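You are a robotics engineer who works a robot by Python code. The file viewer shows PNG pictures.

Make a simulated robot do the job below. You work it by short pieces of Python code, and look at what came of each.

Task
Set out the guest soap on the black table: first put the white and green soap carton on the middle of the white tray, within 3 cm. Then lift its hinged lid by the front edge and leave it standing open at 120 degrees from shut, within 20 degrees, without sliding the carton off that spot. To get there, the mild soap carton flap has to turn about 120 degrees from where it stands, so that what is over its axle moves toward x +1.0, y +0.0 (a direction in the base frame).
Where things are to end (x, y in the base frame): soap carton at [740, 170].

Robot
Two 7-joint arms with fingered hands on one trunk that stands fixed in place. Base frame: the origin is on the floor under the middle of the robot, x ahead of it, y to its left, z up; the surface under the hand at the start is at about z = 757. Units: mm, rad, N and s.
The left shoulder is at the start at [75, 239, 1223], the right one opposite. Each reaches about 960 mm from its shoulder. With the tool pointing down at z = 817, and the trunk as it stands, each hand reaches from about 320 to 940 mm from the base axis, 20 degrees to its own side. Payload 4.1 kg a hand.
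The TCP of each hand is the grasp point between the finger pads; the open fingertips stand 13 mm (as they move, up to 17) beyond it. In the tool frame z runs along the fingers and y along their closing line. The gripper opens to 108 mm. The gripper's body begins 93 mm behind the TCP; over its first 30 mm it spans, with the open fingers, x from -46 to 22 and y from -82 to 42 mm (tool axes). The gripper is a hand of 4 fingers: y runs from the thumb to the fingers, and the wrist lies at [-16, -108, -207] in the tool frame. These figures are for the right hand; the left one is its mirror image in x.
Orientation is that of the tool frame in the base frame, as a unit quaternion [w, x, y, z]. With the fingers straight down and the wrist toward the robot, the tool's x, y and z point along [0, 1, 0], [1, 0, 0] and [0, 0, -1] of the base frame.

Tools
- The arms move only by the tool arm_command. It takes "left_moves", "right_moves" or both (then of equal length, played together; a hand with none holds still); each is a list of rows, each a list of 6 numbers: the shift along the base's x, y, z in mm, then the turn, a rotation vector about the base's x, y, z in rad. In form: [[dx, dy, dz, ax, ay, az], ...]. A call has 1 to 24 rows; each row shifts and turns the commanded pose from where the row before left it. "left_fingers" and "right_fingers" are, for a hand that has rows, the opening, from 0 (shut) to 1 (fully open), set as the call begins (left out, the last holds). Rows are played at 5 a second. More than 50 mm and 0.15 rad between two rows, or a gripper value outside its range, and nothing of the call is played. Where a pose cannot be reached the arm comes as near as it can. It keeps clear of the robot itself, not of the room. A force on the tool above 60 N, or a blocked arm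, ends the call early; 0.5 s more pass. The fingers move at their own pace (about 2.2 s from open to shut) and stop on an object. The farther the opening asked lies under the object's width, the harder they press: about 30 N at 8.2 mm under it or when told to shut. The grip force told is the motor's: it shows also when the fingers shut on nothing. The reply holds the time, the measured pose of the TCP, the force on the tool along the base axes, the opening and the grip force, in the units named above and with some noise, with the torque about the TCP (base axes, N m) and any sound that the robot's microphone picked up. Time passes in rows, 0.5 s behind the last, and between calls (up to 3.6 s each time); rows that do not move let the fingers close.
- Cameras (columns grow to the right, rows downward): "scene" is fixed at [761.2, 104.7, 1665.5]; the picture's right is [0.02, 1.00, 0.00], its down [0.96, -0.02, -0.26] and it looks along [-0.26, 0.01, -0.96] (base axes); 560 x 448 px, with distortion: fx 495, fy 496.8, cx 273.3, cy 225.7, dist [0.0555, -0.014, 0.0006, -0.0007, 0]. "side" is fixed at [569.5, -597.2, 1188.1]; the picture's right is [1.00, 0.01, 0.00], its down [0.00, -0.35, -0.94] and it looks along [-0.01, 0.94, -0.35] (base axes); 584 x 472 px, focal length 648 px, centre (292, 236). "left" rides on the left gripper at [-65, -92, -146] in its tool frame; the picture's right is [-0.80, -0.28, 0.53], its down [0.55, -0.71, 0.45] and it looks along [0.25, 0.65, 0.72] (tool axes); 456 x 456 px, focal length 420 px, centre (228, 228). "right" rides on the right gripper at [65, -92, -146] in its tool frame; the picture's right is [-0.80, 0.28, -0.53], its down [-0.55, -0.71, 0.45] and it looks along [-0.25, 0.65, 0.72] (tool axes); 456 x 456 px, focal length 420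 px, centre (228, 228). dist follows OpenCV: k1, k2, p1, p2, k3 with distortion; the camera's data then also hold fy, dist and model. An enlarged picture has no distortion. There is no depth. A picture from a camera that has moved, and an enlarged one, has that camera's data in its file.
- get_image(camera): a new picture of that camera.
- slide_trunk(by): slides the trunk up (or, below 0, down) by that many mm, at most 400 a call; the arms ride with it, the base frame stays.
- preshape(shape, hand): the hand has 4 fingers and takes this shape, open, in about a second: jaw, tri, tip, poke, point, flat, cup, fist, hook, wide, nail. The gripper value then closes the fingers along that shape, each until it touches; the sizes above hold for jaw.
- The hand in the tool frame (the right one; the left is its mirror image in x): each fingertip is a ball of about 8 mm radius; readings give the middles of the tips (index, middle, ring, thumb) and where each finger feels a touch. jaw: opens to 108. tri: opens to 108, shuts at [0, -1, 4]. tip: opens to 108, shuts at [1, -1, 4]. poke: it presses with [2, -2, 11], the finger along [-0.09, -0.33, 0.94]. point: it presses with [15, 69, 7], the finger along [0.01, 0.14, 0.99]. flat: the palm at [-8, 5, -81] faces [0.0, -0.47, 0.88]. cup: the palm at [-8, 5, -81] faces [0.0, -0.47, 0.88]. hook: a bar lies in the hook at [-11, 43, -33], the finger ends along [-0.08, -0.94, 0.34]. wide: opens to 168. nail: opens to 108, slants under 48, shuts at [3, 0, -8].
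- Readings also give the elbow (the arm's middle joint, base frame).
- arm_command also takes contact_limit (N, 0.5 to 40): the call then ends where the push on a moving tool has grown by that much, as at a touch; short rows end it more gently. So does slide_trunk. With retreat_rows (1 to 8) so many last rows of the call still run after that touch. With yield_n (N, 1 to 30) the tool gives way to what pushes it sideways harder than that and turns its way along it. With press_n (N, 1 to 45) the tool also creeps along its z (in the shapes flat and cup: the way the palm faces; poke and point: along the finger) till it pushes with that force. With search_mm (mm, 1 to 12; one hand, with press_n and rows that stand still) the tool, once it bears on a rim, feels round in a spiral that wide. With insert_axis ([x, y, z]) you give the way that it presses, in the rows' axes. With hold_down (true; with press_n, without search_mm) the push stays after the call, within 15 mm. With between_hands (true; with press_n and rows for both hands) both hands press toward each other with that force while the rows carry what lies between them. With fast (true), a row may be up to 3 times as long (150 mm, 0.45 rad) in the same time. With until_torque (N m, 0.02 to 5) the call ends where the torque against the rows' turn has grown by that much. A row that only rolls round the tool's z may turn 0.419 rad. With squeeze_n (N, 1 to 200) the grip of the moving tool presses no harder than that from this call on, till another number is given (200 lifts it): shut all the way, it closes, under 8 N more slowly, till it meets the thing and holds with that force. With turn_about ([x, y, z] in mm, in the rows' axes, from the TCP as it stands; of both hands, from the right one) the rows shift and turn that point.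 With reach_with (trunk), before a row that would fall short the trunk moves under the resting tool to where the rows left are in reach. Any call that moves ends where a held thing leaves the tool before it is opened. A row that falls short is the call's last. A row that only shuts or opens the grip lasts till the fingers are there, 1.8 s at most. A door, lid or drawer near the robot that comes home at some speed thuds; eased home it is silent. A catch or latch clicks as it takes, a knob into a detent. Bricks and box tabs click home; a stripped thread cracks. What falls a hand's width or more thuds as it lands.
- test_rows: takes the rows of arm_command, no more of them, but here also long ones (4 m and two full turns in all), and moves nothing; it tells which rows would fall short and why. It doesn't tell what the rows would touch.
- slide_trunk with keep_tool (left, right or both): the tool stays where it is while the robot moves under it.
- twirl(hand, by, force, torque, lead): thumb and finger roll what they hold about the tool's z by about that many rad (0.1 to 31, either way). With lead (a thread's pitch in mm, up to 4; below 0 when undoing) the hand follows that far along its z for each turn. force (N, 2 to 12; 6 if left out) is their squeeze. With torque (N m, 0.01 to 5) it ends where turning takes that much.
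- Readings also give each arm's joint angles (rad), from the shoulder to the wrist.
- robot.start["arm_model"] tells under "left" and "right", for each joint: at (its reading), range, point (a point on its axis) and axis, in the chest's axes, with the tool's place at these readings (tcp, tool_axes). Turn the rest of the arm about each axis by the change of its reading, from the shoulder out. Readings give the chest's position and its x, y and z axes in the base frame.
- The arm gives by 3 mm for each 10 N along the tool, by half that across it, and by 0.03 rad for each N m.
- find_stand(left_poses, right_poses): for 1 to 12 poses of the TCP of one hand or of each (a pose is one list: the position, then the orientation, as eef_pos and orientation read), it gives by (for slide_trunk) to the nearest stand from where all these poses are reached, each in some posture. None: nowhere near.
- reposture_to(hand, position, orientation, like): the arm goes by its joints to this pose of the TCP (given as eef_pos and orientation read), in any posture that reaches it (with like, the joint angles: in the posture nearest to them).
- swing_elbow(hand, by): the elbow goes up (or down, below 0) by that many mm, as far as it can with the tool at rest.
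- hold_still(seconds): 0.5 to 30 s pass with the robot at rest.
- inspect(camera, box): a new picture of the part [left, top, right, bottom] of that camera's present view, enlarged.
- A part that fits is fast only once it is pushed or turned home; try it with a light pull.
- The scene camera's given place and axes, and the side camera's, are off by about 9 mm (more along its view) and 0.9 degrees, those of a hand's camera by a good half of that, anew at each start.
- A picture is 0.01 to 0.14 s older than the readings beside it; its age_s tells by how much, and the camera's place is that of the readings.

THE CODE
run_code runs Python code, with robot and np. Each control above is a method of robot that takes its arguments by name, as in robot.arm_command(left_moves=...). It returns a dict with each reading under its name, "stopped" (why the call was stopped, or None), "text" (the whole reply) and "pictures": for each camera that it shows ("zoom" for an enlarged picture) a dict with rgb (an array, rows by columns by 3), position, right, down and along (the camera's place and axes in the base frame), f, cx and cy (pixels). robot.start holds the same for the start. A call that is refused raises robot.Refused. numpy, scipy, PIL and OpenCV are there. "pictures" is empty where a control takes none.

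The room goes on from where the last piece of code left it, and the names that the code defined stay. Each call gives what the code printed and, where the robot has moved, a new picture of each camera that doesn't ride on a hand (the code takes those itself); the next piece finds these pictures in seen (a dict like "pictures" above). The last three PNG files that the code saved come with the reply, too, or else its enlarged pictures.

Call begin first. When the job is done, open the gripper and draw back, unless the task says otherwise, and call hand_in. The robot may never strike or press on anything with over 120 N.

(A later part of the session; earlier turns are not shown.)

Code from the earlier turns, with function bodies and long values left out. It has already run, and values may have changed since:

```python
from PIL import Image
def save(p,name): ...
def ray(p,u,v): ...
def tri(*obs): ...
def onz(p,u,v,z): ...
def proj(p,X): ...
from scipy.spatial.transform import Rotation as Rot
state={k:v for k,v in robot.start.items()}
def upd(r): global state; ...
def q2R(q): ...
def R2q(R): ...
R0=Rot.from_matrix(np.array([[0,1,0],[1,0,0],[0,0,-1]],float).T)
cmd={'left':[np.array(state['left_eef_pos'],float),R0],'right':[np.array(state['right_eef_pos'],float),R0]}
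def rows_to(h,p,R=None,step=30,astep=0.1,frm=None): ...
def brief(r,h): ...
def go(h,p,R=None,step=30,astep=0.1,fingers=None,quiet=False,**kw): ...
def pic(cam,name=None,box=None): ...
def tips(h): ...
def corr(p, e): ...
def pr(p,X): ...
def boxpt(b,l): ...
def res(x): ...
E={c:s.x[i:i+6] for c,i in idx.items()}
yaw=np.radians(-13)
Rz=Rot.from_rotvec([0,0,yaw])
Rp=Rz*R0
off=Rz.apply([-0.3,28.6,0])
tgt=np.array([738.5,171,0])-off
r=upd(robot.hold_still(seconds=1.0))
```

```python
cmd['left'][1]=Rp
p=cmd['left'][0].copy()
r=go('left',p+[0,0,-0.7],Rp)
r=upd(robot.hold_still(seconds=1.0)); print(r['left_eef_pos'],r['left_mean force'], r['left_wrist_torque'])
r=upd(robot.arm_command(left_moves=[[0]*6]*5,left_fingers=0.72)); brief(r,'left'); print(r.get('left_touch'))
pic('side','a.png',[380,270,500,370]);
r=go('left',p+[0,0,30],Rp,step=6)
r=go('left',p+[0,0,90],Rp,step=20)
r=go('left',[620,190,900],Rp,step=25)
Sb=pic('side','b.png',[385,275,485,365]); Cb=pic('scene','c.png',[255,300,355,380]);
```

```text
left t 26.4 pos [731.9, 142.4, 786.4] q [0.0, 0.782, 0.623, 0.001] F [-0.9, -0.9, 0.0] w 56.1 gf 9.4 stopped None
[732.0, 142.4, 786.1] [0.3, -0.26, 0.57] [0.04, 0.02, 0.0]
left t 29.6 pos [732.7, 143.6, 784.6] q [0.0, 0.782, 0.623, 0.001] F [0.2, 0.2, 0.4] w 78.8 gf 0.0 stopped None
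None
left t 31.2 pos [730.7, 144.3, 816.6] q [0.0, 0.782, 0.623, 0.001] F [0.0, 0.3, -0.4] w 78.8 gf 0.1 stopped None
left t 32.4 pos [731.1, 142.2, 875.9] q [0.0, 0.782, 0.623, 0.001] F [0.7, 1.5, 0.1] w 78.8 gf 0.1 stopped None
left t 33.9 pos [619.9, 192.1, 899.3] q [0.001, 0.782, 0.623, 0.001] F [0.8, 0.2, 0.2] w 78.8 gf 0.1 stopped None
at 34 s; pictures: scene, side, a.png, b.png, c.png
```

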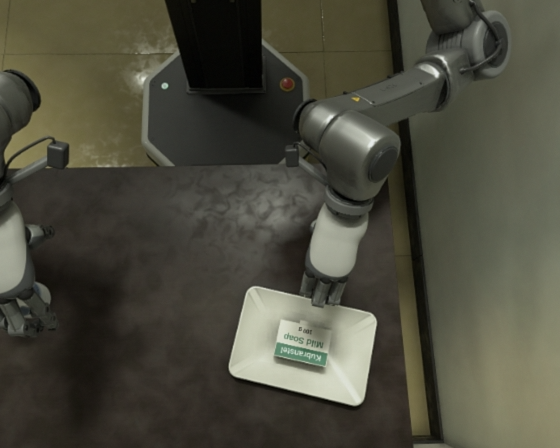

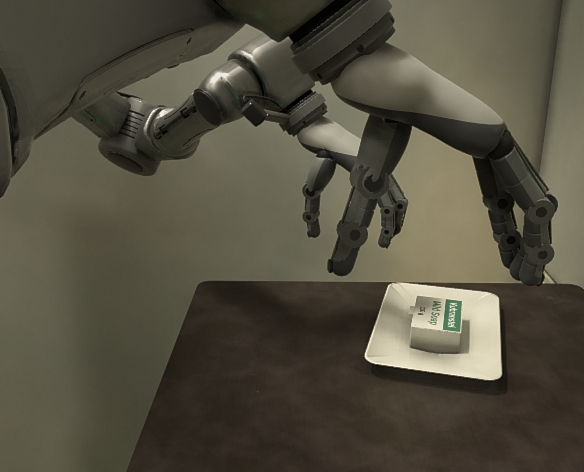

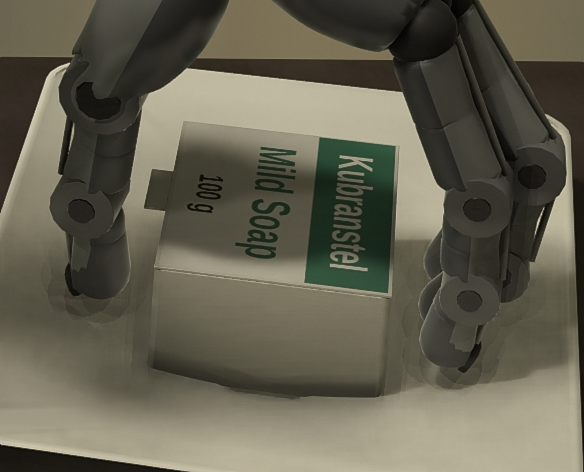

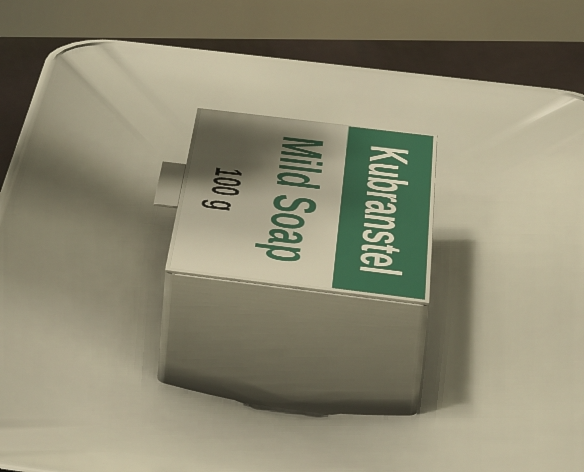

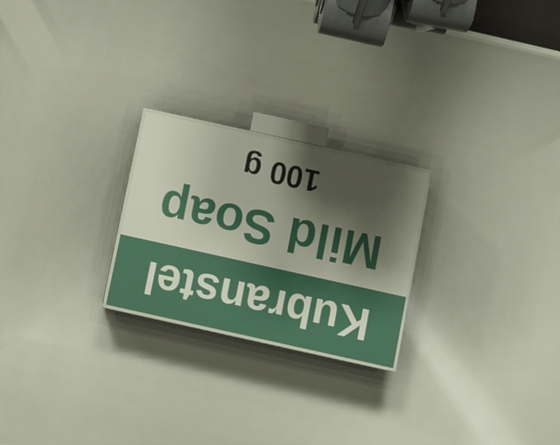

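```python
cs=lambda p: corr(p,E['scene']); cd=lambda p: corr(p,E['side']); cl=lambda p: corr(p,E['left'])
pts=[]
for a,b in [((144,108),(165,270)),((431,170),(198,108)),((395,371),(437,135)),((104,308),(429,302)),((254,112),(153,204)),((329,128),(161,162))]:
    t=tri((cs(Cb),*a),(cd(Sb),*b));print(t);pts.append(t[0])
pts=np.array(pts);print(pts[:4].mean(0))
r=go('left',[600,170,930],Rp)
for sh in ['flat','cup','point','poke','nail','hook']:
    r=upd(robot.preshape(shape=sh,hand='left')); print(sh,r['left_fingertips'],r['left_width'])
    globals()['im_'+sh]=pic('side',None,[230,90,430,260])['rgb']
Image.fromarray(np.vstack([np.hstack([im_flat,im_cup,im_point]),np.hstack([im_poke,im_nail,im_hook])])).save('a.png')
```

```text
(array([693.2, 133.9, 797.3]), [0.4, 0.4])
(array([714.3, 222.1, 797.9]), [0.2, 0.2])
(array([773.7, 208. , 797.4]), [0.4, 0.4])
(array([752.9, 120. , 796.9]), [0.6, 0.6])
(array([695.2, 168. , 797.3]), [0.4, 0.4])
(array([700.5, 191.2, 797.4]), [0.5, 0.5])
[733.525 171.    797.375]
left t 34.8 pos [599.0, 170.4, 929.2] q [0.0, 0.782, 0.623, 0.002] F [-0.5, -1.0, -0.2] w 78.8 gf 0.1 stopped None
flat [[-12.9, 102.4, -23.1], [10.4, 110.1, -15.0], [34.7, 98.6, -19.8], [-12.9, 48.5, -25.2]] 0.2
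cup [[-20.2, 103.4, -26.7], [10.4, 119.2, -26.0], [40.2, 106.8, -28.2], [-10.6, 40.1, -16.0]] 60.0
point [[-14.4, 69.3, -1.1], [11.1, -8.2, -57.1], [26.5, -10.5, -64.3], [-10.9, 36.4, -30.2]] 103.5
poke [[-2.1, 4.3, 4.4], [10.0, -3.9, -48.4], [26.7, -7.6, -56.6], [-6.9, -1.3, -44.3]] 0.0
nail [[0.1, 57.8, 3.9], [10.3, -3.3, -50.7], [26.8, -8.6, -58.7], [7.4, -58.6, 3.3]] 104.2
hook [[-10.3, 53.1, -13.0], [10.8, 40.1, -11.7], [29.3, 35.3, -15.3], [-13.8, 47.2, -24.4]] 40.0
at 42 s; pictures: scene, side, a.png
```

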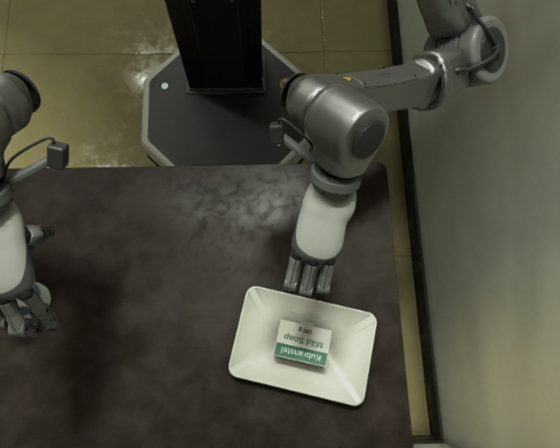

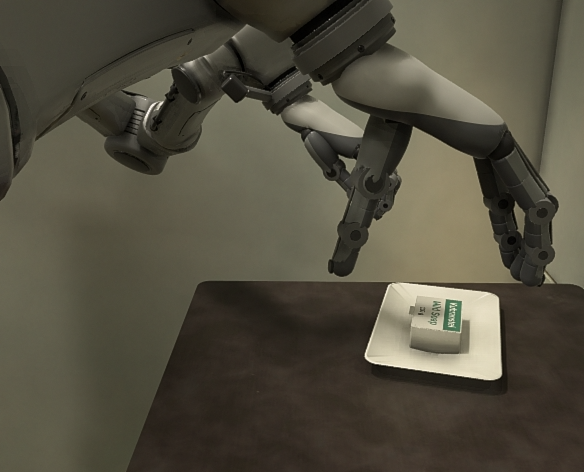

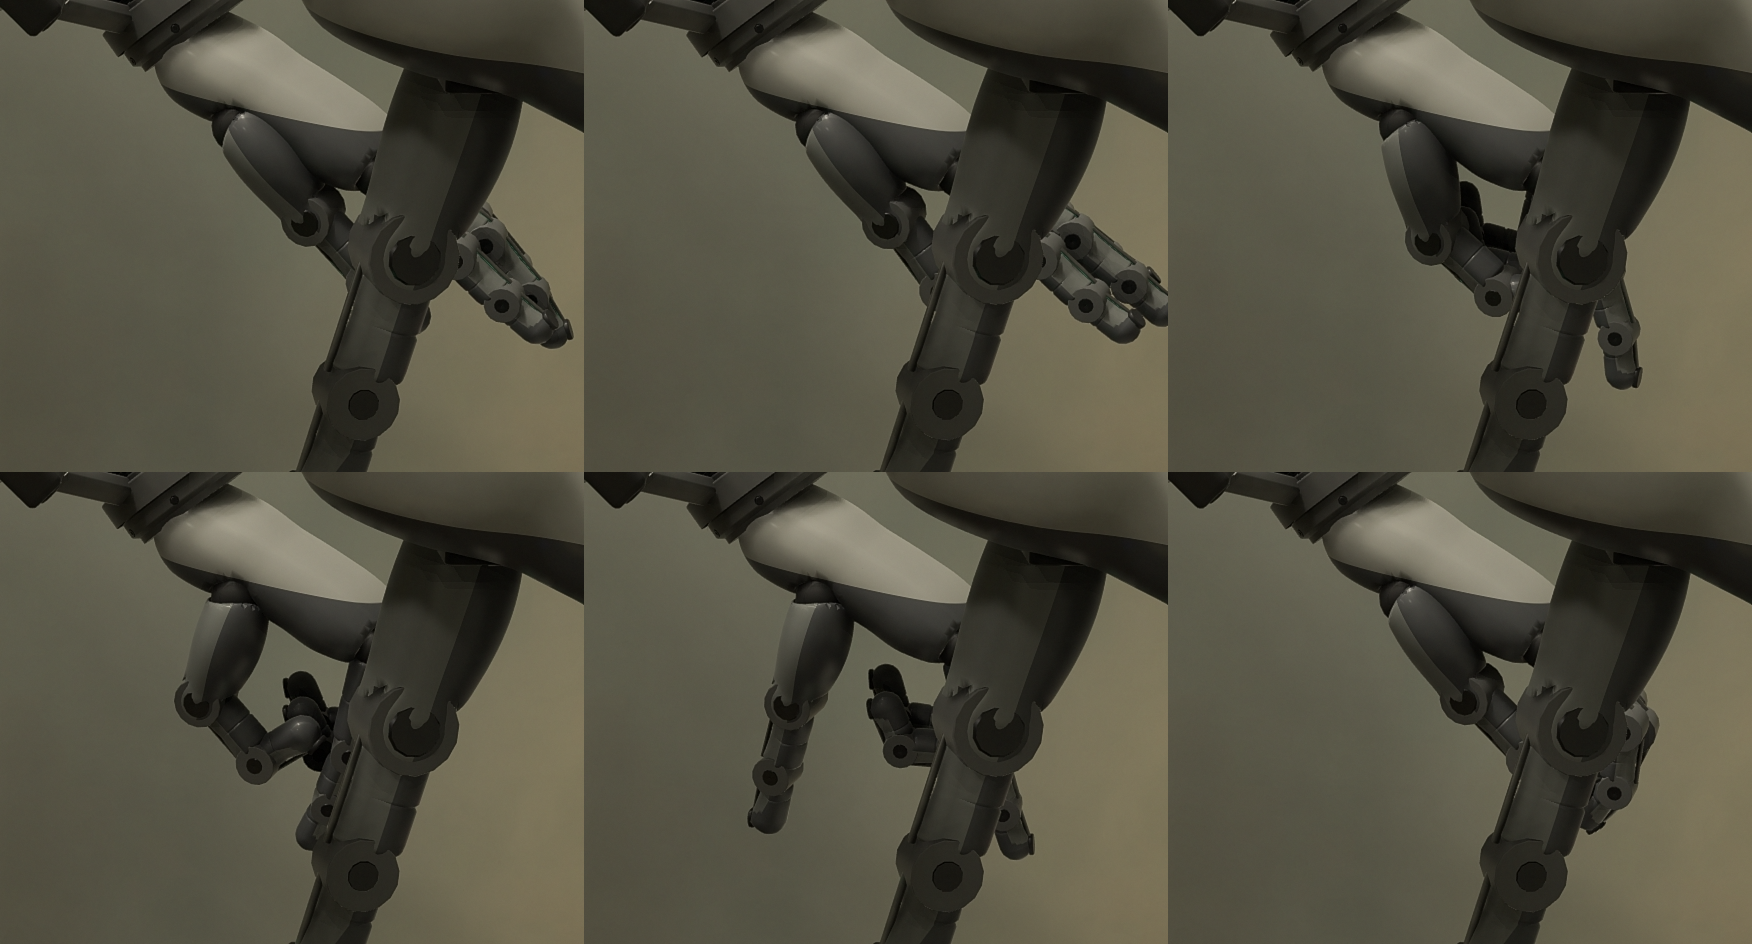

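```python
r=go('right',cmd['right'][0]+[0,0,80]); print(state['right_elbow'])
r=upd(robot.preshape(shape='flat',hand='left')); print(r['left_fingertips'],r['left_width'])
yaw=np.radians(-13.3); Rz=Rot.from_rotvec([0,0,yaw])
U=Rz.apply([1,0,0]); V=Rz.apply([0,1,0]); Z=np.array([0,0,1.])
Cc=np.array([733.5,171.0,797.4])   # top centre, as the fixed cameras see it
def W(u,v,z): return np.array([Cc[0],Cc[1],0])+U*u+V*v+Z*z
def loc(X): d=np.array(X)-[Cc[0],Cc[1],0]; return np.array([d@U,d@V,d[2]]).round(1)
Rf=Rz*Rot.from_rotvec([0,-np.radians(15),0])*R0
mt=np.array(r['left_fingertips'][1])
def tcp_for(u,v,z,R=None): 
    R=Rf if R is None else R
    return W(u,v,z)-R.apply(mt)
for k in [(-55,0,850),(-40,0,787),(60,0,850)]:
    rows,_=rows_to('left',tcp_for(*k),Rf,step=45); print(tcp_for(*k).round(),robot.test_rows(left_moves=rows)['text'])
```

```text
right t 43.9 pos [649.2, -179.5, 1097.2] q [0.0, 0.707, 0.707, -0.001] F [0.2, -0.3, 0.5] w 107.6 gf 0.1 stopped None
[385.2, -479.9, 1189.6]
[[-13.1, 103.3, -26.4], [12.8, 110.5, -16.6], [35.3, 103.9, -22.6], [-14.2, 52.9, -29.5]] 103.3
[577. 195. 805.] every row is in reach
left fingertips at the last pose, as now bent (base frame): [[664.0, 162.0, 857.0], [679.0, 184.0, 849.0], [676.0, 208.0, 855.0], [616.0, 172.0, 847.0]]
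[592. 191. 742.] every row is in reach
left fingertips at the last pose, as now bent (base frame): [[679.0, 158.0, 794.0], [693.0, 181.0, 786.0], [691.0, 205.0, 792.0], [631.0, 169.0, 784.0]]
[689. 168. 805.] every row is in reach
left fingertips at the last pose, as now bent (base frame): [[776.0, 135.0, 857.0], [791.0, 158.0, 849.0], [788.0, 182.0, 854.0], [728.0, 146.0, 847.0]]
at 45 s; pictures: scene, side
```

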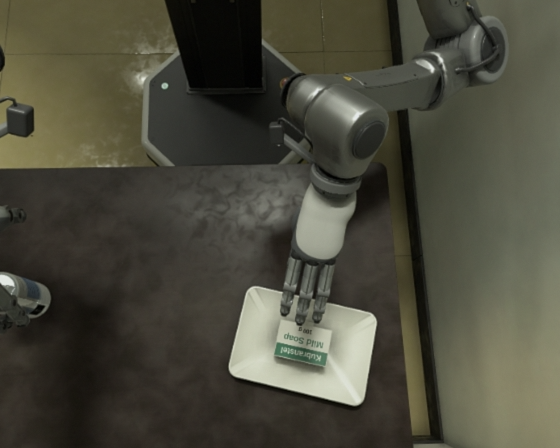

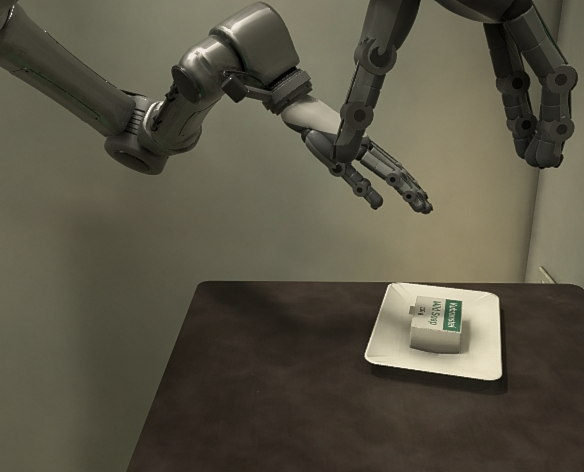

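```python
r=upd(robot.hold_still(seconds=1.0)); print(r['left_fingertips'])
mt=np.array(r['left_fingertips'][1])
r=go('left',tcp_for(-58,0,850),Rf,step=20,astep=0.05)
print([loc(t) for t in tips('left')],state['left_elbow'],state['left_fingertips'])
r=go('left',tcp_for(-58,0,808),Rf,step=10)
print([loc(t) for t in tips('left')],state['left_elbow'],state['left_fingertips'])
S2=pic('side','a.png',[320,250,470,370]); C2=pic('scene','b.png',[255,275,365,375]); L4=pic('left','c.png')
for t in tips('left'): print(proj(cd(S2),t),proj(cs(C2),t),proj(cl(L4),t))
```

```text
[[-13.1, 103.7, -27.1], [12.1, 115.0, -21.5], [34.5, 104.5, -25.3], [-13.5, 53.9, -30.2]]
left t 48.2 pos [570.5, 197.1, 800.1] q [0.102, 0.779, 0.614, 0.079] F [-1.0, -0.1, -0.5] w 103.3 gf 0.0 stopped None
[array([-71.3, -25.5, 852.9]), array([-5.890e+01, -3.000e-01,  8.503e+02]), array([-70. ,  22.1, 851.2]), array([-120.3,  -25.7,  843.1])] [152.0, 445.8, 910.8] [[-13.1, 103.7, -27.1], [12.1, 115.0, -21.5], [34.5, 104.5, -25.3], [-13.5, 53.9, -30.2]]
left t 49.6 pos [570.7, 197.0, 758.7] q [0.101, 0.778, 0.616, 0.08] F [-0.1, 0.2, 0.3] w 103.3 gf 0.0 stopped None
[array([-71.1, -25.2, 811.4]), array([-58.7,   0. , 808.9]), array([-69.8,  22.4, 809.8]), array([-120. ,  -25.6,  801.7])] [140.0, 436.1, 900.6] [[-13.1, 103.7, -27.1], [12.1, 115.0, -21.5], [34.5, 104.5, -25.3], [-13.5, 53.9, -30.2]]
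[238.9 219.4] [222.1 100.8] [160.3 113.1]
[285.1 197.7] [279.7 146.9] [129.9 135.4]
[260.3 164.3] [342.4 130.3] [ 98.8 165.7]
[ 91.6 229.7] [243.8 -17.8] [176.3 166.9]
at 50 s; pictures: scene, side, a.png, b.png, c.png
```

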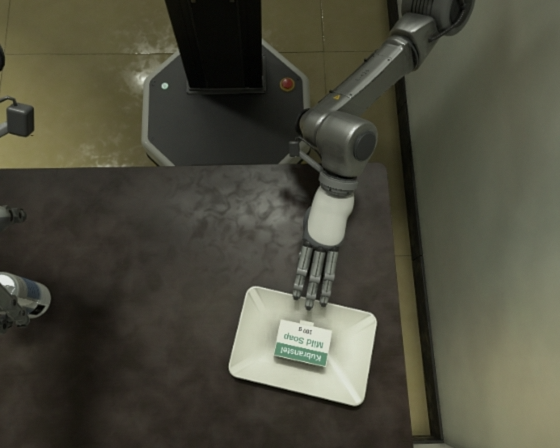

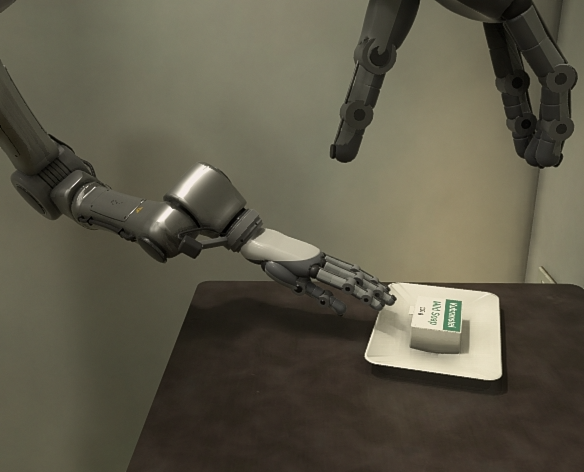

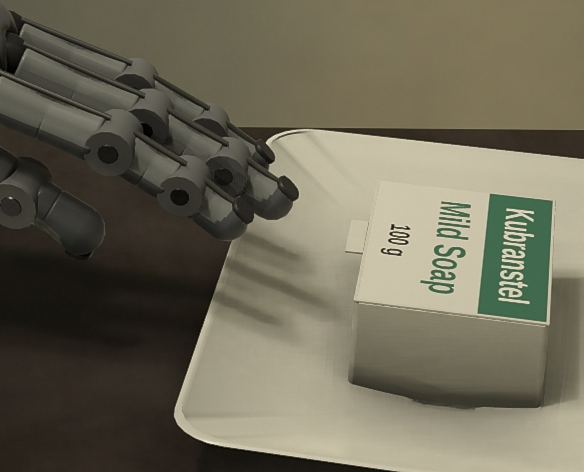

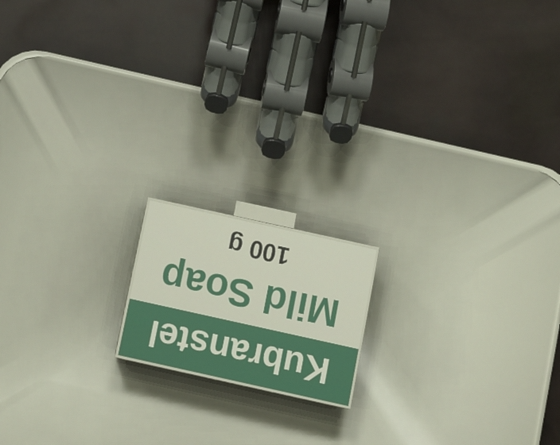

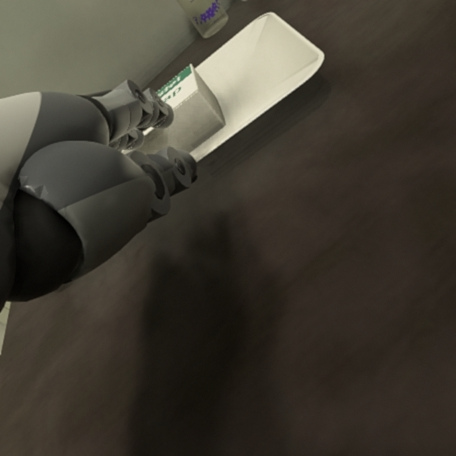

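```python
DU=3.7
def tipgo(u,v,z,**kw):
    r=go('left',tcp_for(u+DU,v,z),Rf,quiet=True,**kw)
    t=loc(tips('left')[1])-[DU,0,0]
    print('tip',t.round(1),'F',r['left_force'],'touch',r.get('left_touch'),r['stopped']); return r
r=tipgo(-52,0.5,800,step=5)
r=tipgo(-50,0.5,786,step=3,contact_limit=3)
if not r['stopped']: r=tipgo(-42,0.5,786,step=2,contact_limit=3)
S3=pic('side','a.png',[365,280,470,365]); C3=pic('scene','b.png',[260,300,350,372]);
t=tips('left')[1]-DU*U; print(proj(cd(S3),t),proj(cs(C3),t))
```

```text
tip [-5.250e+01  7.000e-01  7.998e+02] F [-0.1, -0.5, -0.2] touch None None
tip [-51.1   0.8 786.8] F [0.5, -0.8, -0.2] touch None None
tip [-4.280e+01  2.000e-01  7.868e+02] F [-0.1, 0.6, -0.4] touch None None
[219.6 202.8] [294.4 112.6]
at 53 s; pictures: scene, side, a.png, b.png
```

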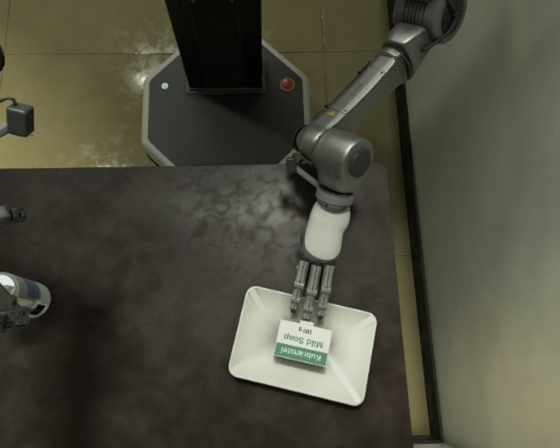

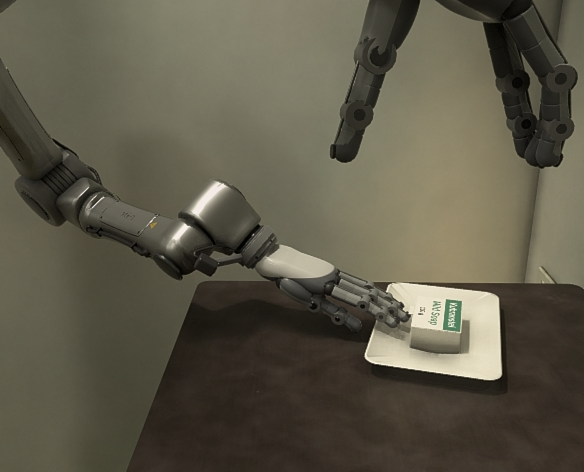

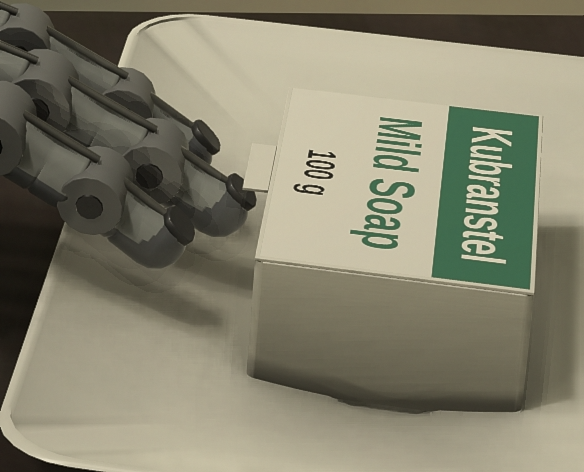

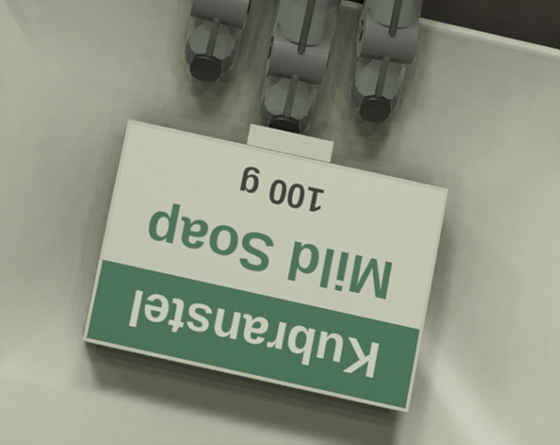

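```python
r=tipgo(-38.6,0.5,786,step=1,contact_limit=2.5)
pic('side','a.png',[365,280,470,365])
r=tipgo(-38.4,0.5,796,step=1)
r=upd(robot.hold_still(seconds=1.0)); print(r['left_mean force'],r.get('left_touch'),r['left_fingertips'][1])
S4=pic('side','b.png',[365,280,470,365]); C4=pic('scene','c.png',[260,300,350,372]);
```

```text
tip [-3.900e+01  4.000e-01  7.873e+02] F [-0.3, -0.5, 0.6] touch None None
tip [-3.880e+01 -6.000e-01  7.965e+02] F [0.2, 0.2, 0.8] touch None None
[-0.1, -0.07, 0.06] None [12.1, 115.0, -21.5]
at 58 s; pictures: scene, side, a.png, b.png, c.png
```

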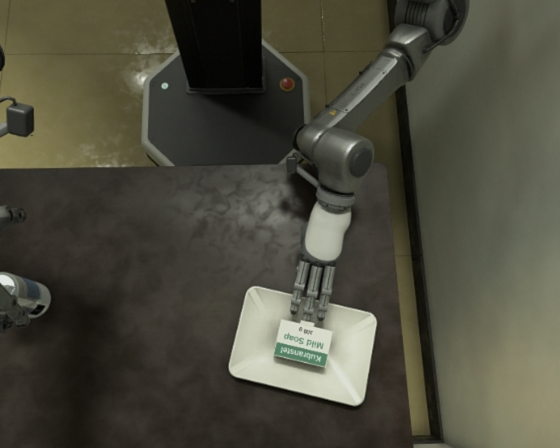

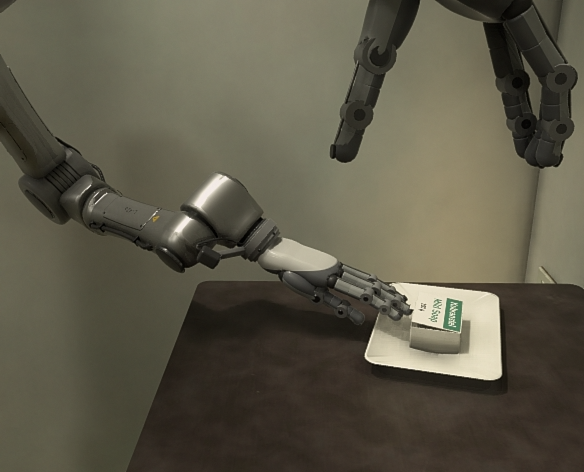

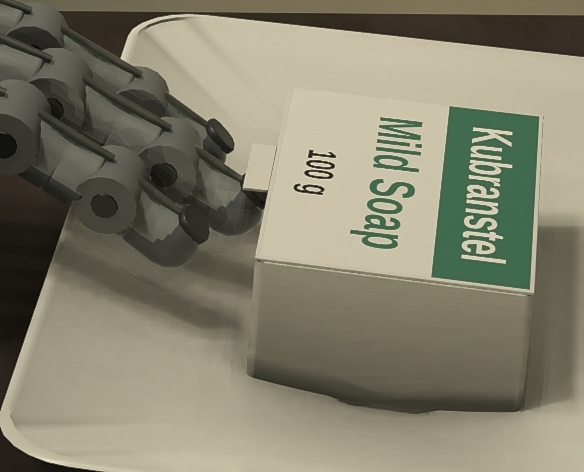

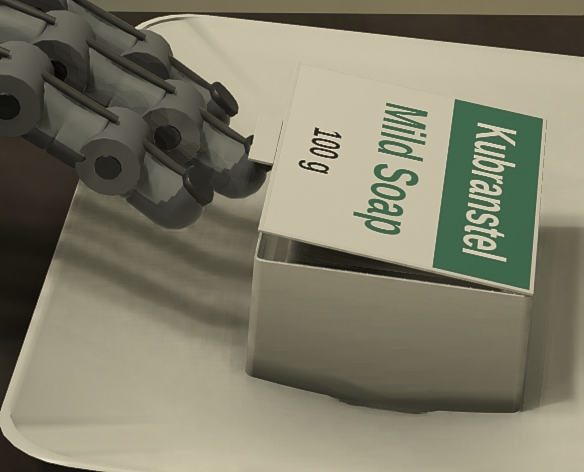

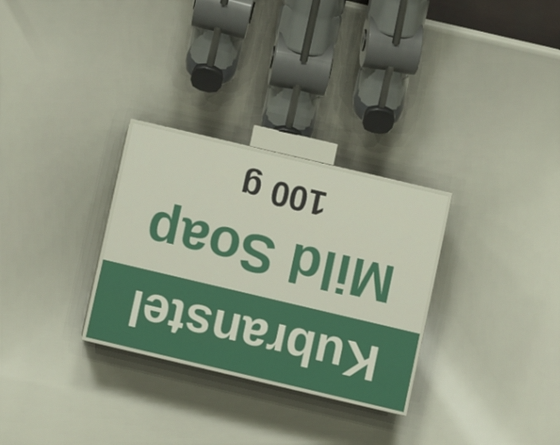

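```python
HU,HZ=30.5,796.5
def arc(pts,**kw):
    p0=cmd['left'][0].copy(); rows=[]
    for th,Rr in pts:
        p=tcp_for(HU-Rr*np.cos(np.radians(th))+DU,0.5,HZ+Rr*np.sin(np.radians(th)))
        rows.append(list(map(float,np.r_[p-p0,0,0,0]))); p0=p
    r=upd(robot.arm_command(left_moves=rows,**kw))
    cmd['left'][0]=np.array(r['left_eef_pos']) if r['stopped'] else p0
    t=loc(tips('left')[1])-[DU,0,0]
    print('tip',t.round(1).tolist(),'theta',np.degrees(np.arctan2(t[2]-HZ,HU-t[0])).round(1),'R',np.hypot(t[2]-HZ,HU-t[0]).round(1),'F',r['left_force'],'touch',r.get('left_touch'),r['stopped']); return r
ths=np.arange(2,33,2.0)
r=arc(list(zip(ths,np.interp(ths,[0,4,8,12,20,32],[69,68.2,66,64,61.5,60]))),contact_limit=3)
S4=pic('side','b.png',[365,260,480,365]); C4=pic('scene','c.png',[260,300,350,372]);
```

```text
tip [-22.2, -0.3, 827.4] theta 30.4 R 61.1 F [0.5, -0.3, -0.2] touch None None
at 62 s; pictures: scene, side, b.png, c.png
```

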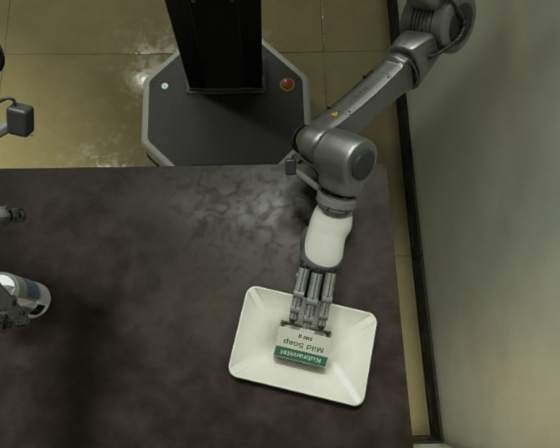

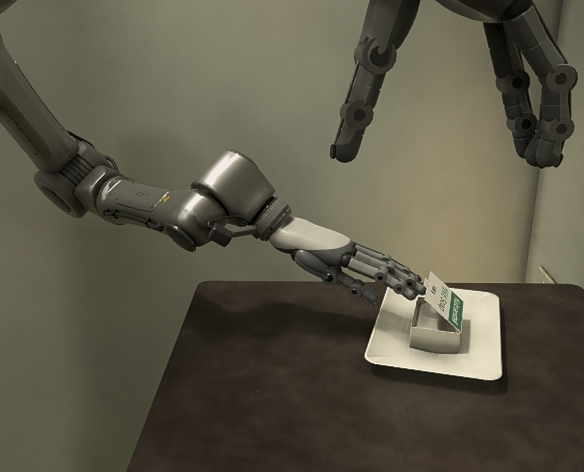

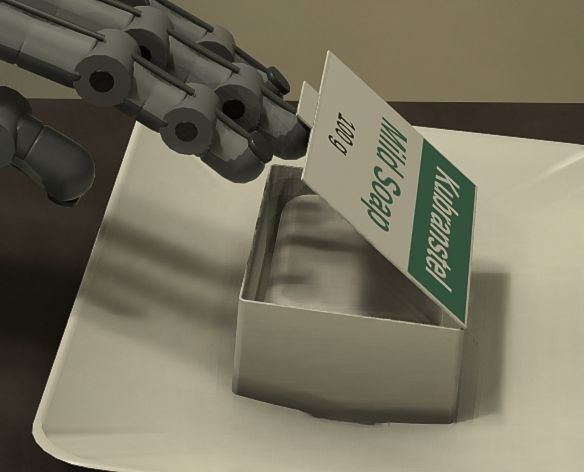

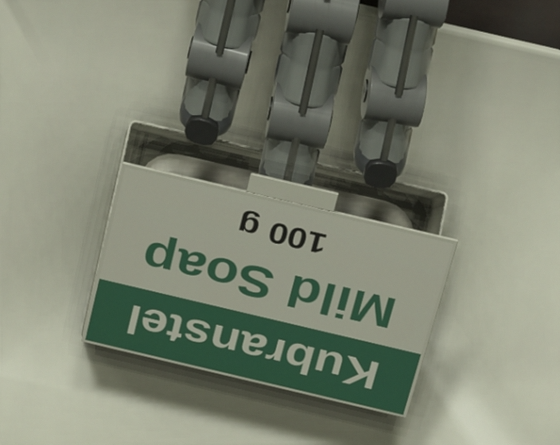

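```python
ths=np.arange(35,84,3.0)
r=arc(list(zip(ths,np.interp(ths,[32,50,84],[60,58,57]))),contact_limit=3)
S5=pic('side','b.png',[365,235,505,365]); C5=pic('scene','c.png',[255,300,355,385]);
```

```text
tip [22.3, 0.7, 852.1] theta 81.6 R 56.2 F [0.4, 0.3, 0.3] touch None None
at 66 s; pictures: scene, side, b.png, c.png
```

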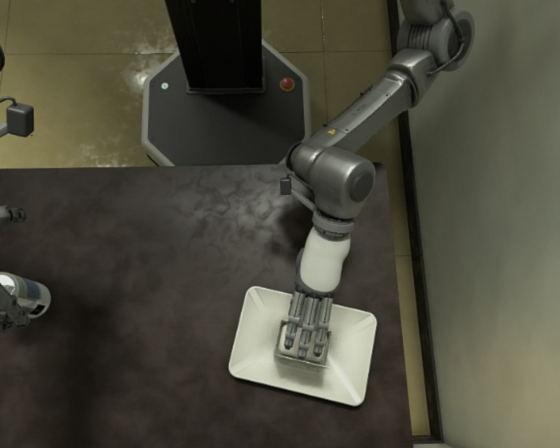

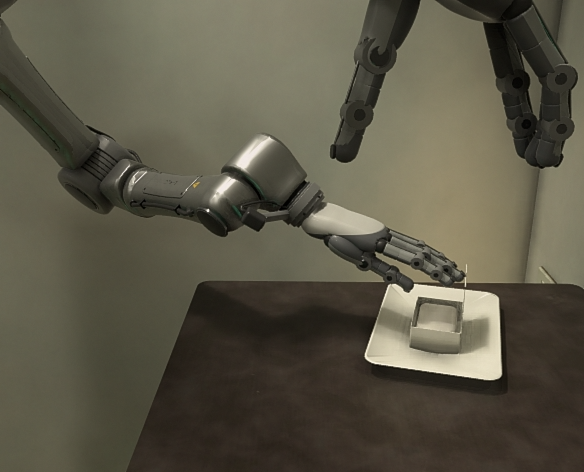

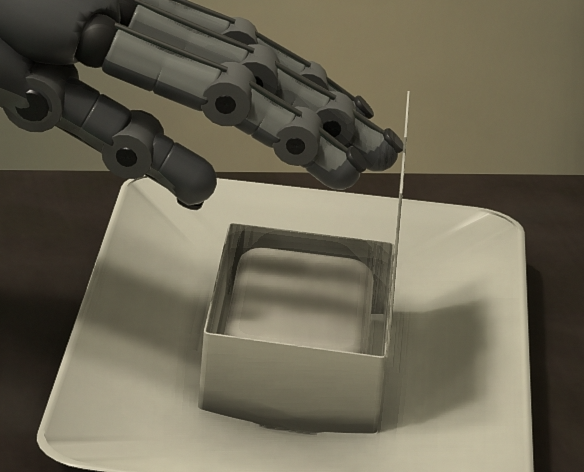

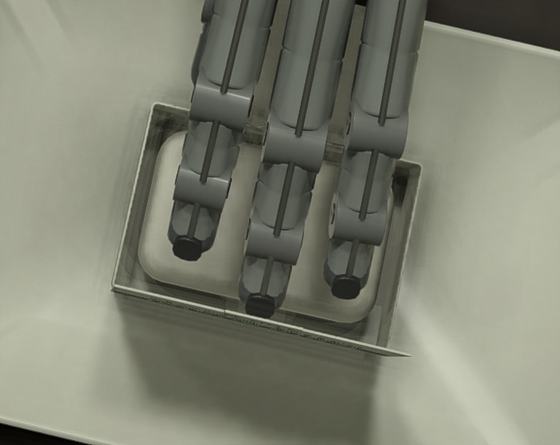

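```python
def lidpt(phi,rho,v): return W(HU-rho*np.cos(np.radians(phi)),v,797+rho*np.sin(np.radians(phi)))
for phi in (88,90,92): print(phi,proj(cd(S5),lidpt(phi,61,45.5)),proj(cs(C5),lidpt(phi,61,45.5)))
ths=np.arange(85,113.1,2.0)
r=arc([(t,57) for t in ths],contact_limit=3)
r=upd(robot.hold_still(seconds=0.7)); print(r['left_mean force'])
S6=pic('side','a.png',[380,245,520,365])
r=arc([(t,57) for t in (110,107,104,101,98)])
r=upd(robot.hold_still(seconds=2))
S7=pic('side','b.png',[380,245,520,365]); C7=pic('scene','c.png',[255,305,360,395]);
for phi in (110,115,120,125,130): print(phi,proj(cd(S7),lidpt(phi,61,45.5)),proj(cd(S7),lidpt(phi,61,-45.5)),proj(cs(C7),lidpt(phi,61,45.5)))
```

```text
88 [401.7  87.5] [414.3 344. ]
90 [407.7  87.9] [413.1 351.2]
92 [413.8  88.6] [411.8 358.5]
tip [51.3, 0.9, 847.9] theta 112.0 R 55.4 F [-0.1, -0.3, -1.0] touch None None
[-0.04, 0.03, 0.15]
tip [36.1, 0.6, 853.6] theta 95.6 R 57.4 F [-0.8, -0.2, 0.4] touch None None
110 [421.8  72. ] [425.3 185. ] [380.2 374.6]
115 [436.5  79.1] [441.5 192.8] [376.7 390.2]
120 [450.4  87.2] [457.  201.9] [373.1 405.2]
125 [463.6  96.4] [471.5 212.1] [369.5 419.2]
130 [475.7 106.6] [485.  223.3] [366.  432.3]
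at 74 s; pictures: scene, side, a.png, b.png, c.png
```

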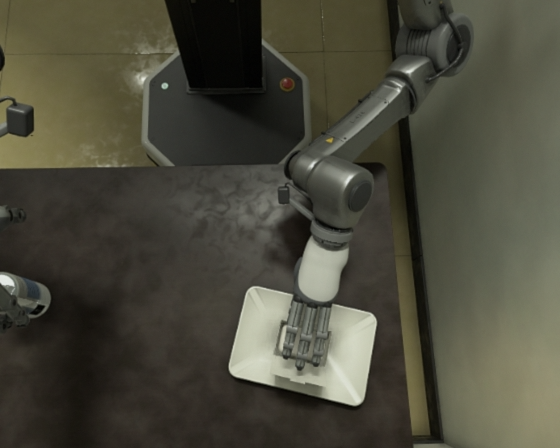

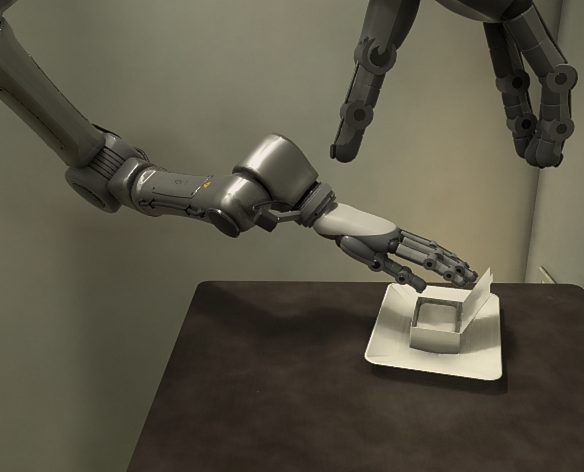

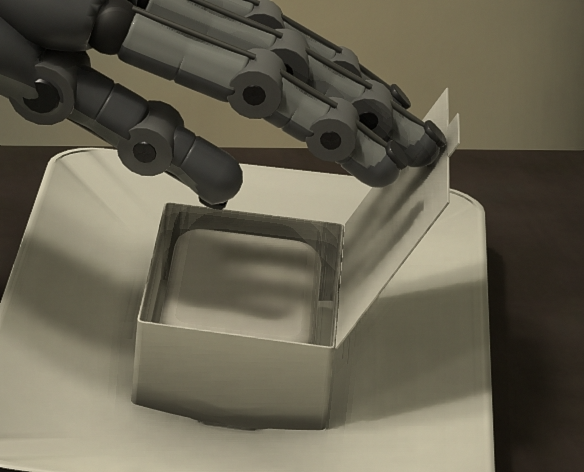

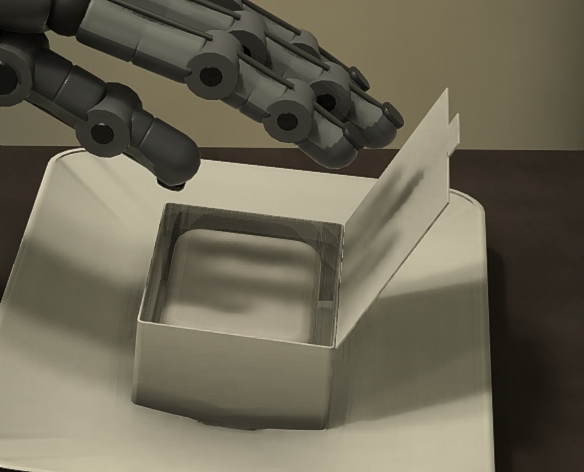

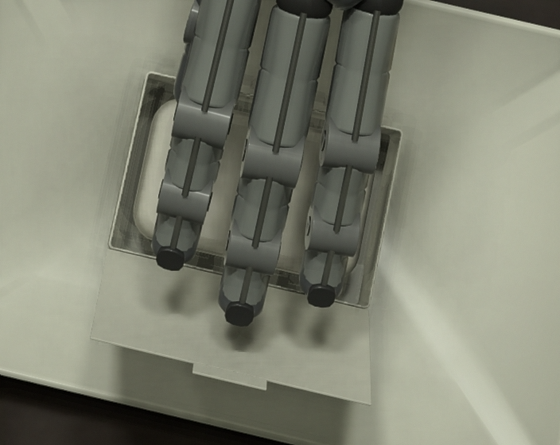

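```python
r=tipgo(0,0.5,890,step=10)
r=tipgo(-90,0.5,970,step=20)
r=go('left',[520,200,960],Rp,step=20,astep=0.06)
r=upd(robot.preshape(shape='jaw',hand='left')); brief(r,'left'); print(state['left_elbow'])
r=upd(robot.hold_still(seconds=10))
S8=pic('side','a.png',[380,245,520,365]); C8=pic('scene','b.png',[255,305,360,395]); C9=pic('scene','c.png',[210,260,400,420])
```

```text
tip [-1.200e+00  3.000e-01  8.902e+02] F [0.0, -0.1, -1.1] touch None None
tip [-9.050e+01  4.000e-01  9.696e+02] F [0.0, -0.1, -0.5] touch None None
left t 78.6 pos [517.7, 200.3, 961.0] q [0.001, 0.781, 0.625, 0.002] F [-1.0, -0.4, 0.9] w 103.3 gf 0.0 stopped None
left t 79.5 pos [517.8, 200.3, 960.8] q [0.001, 0.781, 0.625, 0.002] F [-0.1, -0.4, 0.0] w 104.6 gf 0.1 stopped None
[260.5, 477.7, 982.6]
at 89 s; pictures: scene, side, a.png, b.png, c.png
```

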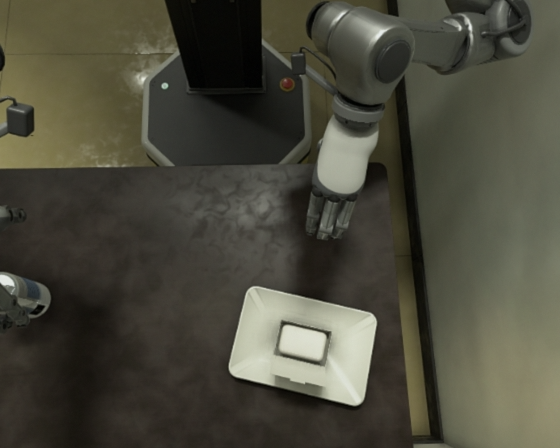

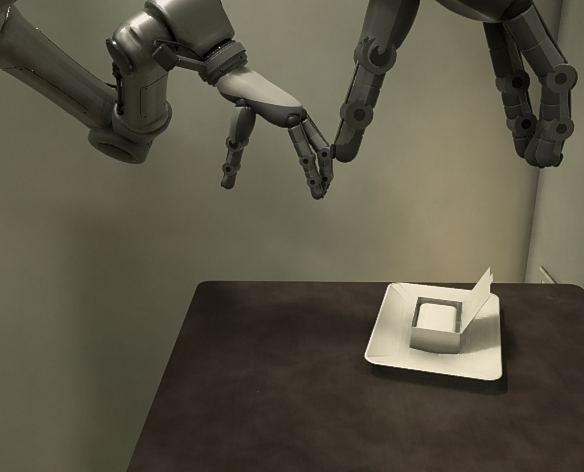

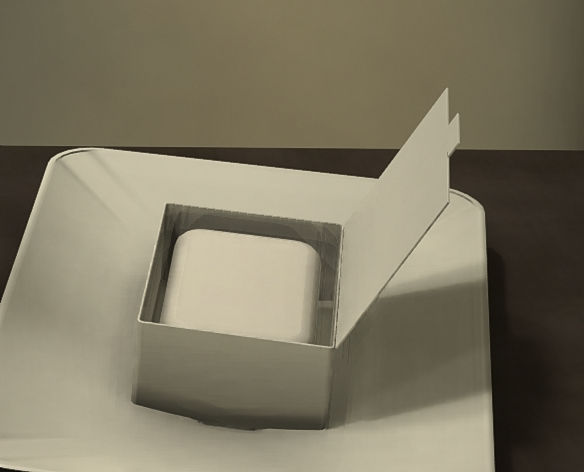

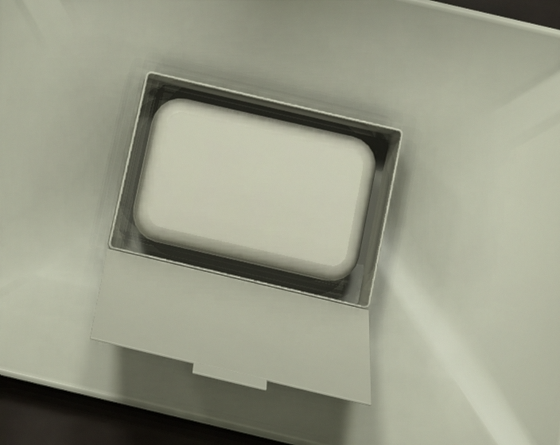

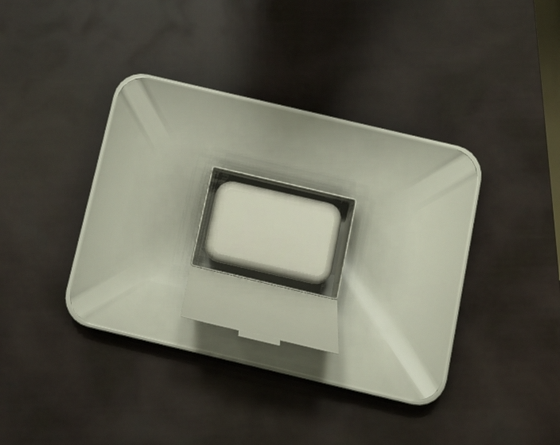

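```python
P=[tri((cs(C8),*a),(cd(S8),*b))[0] for a,b in [((147,72),(138,321)),((403,130),(166,203)),((369,308),(343,225)),((107,248),(335,348)),((371,404),(447,88)),((91,339),(449,203))]]
c=np.mean(P[:4],0); print('carton',c.round(1),'from goal',np.hypot(c[0]-740,c[1]-170).round(1))
h=(P[2]+P[3])/2; a=(P[0]+P[1])/2-h; b=(P[4]+P[5])/2-h
print('lid angle',np.degrees(np.arccos(a@b/np.linalg.norm(a)/np.linalg.norm(b))).round(1))
```

```text
carton [733.9 170.9 796.2] from goal 6.2
lid angle 117.7
at 89 s; pictures: none, as the robot has not moved
```

Request:
hand_in()

```text
Handed in.
```

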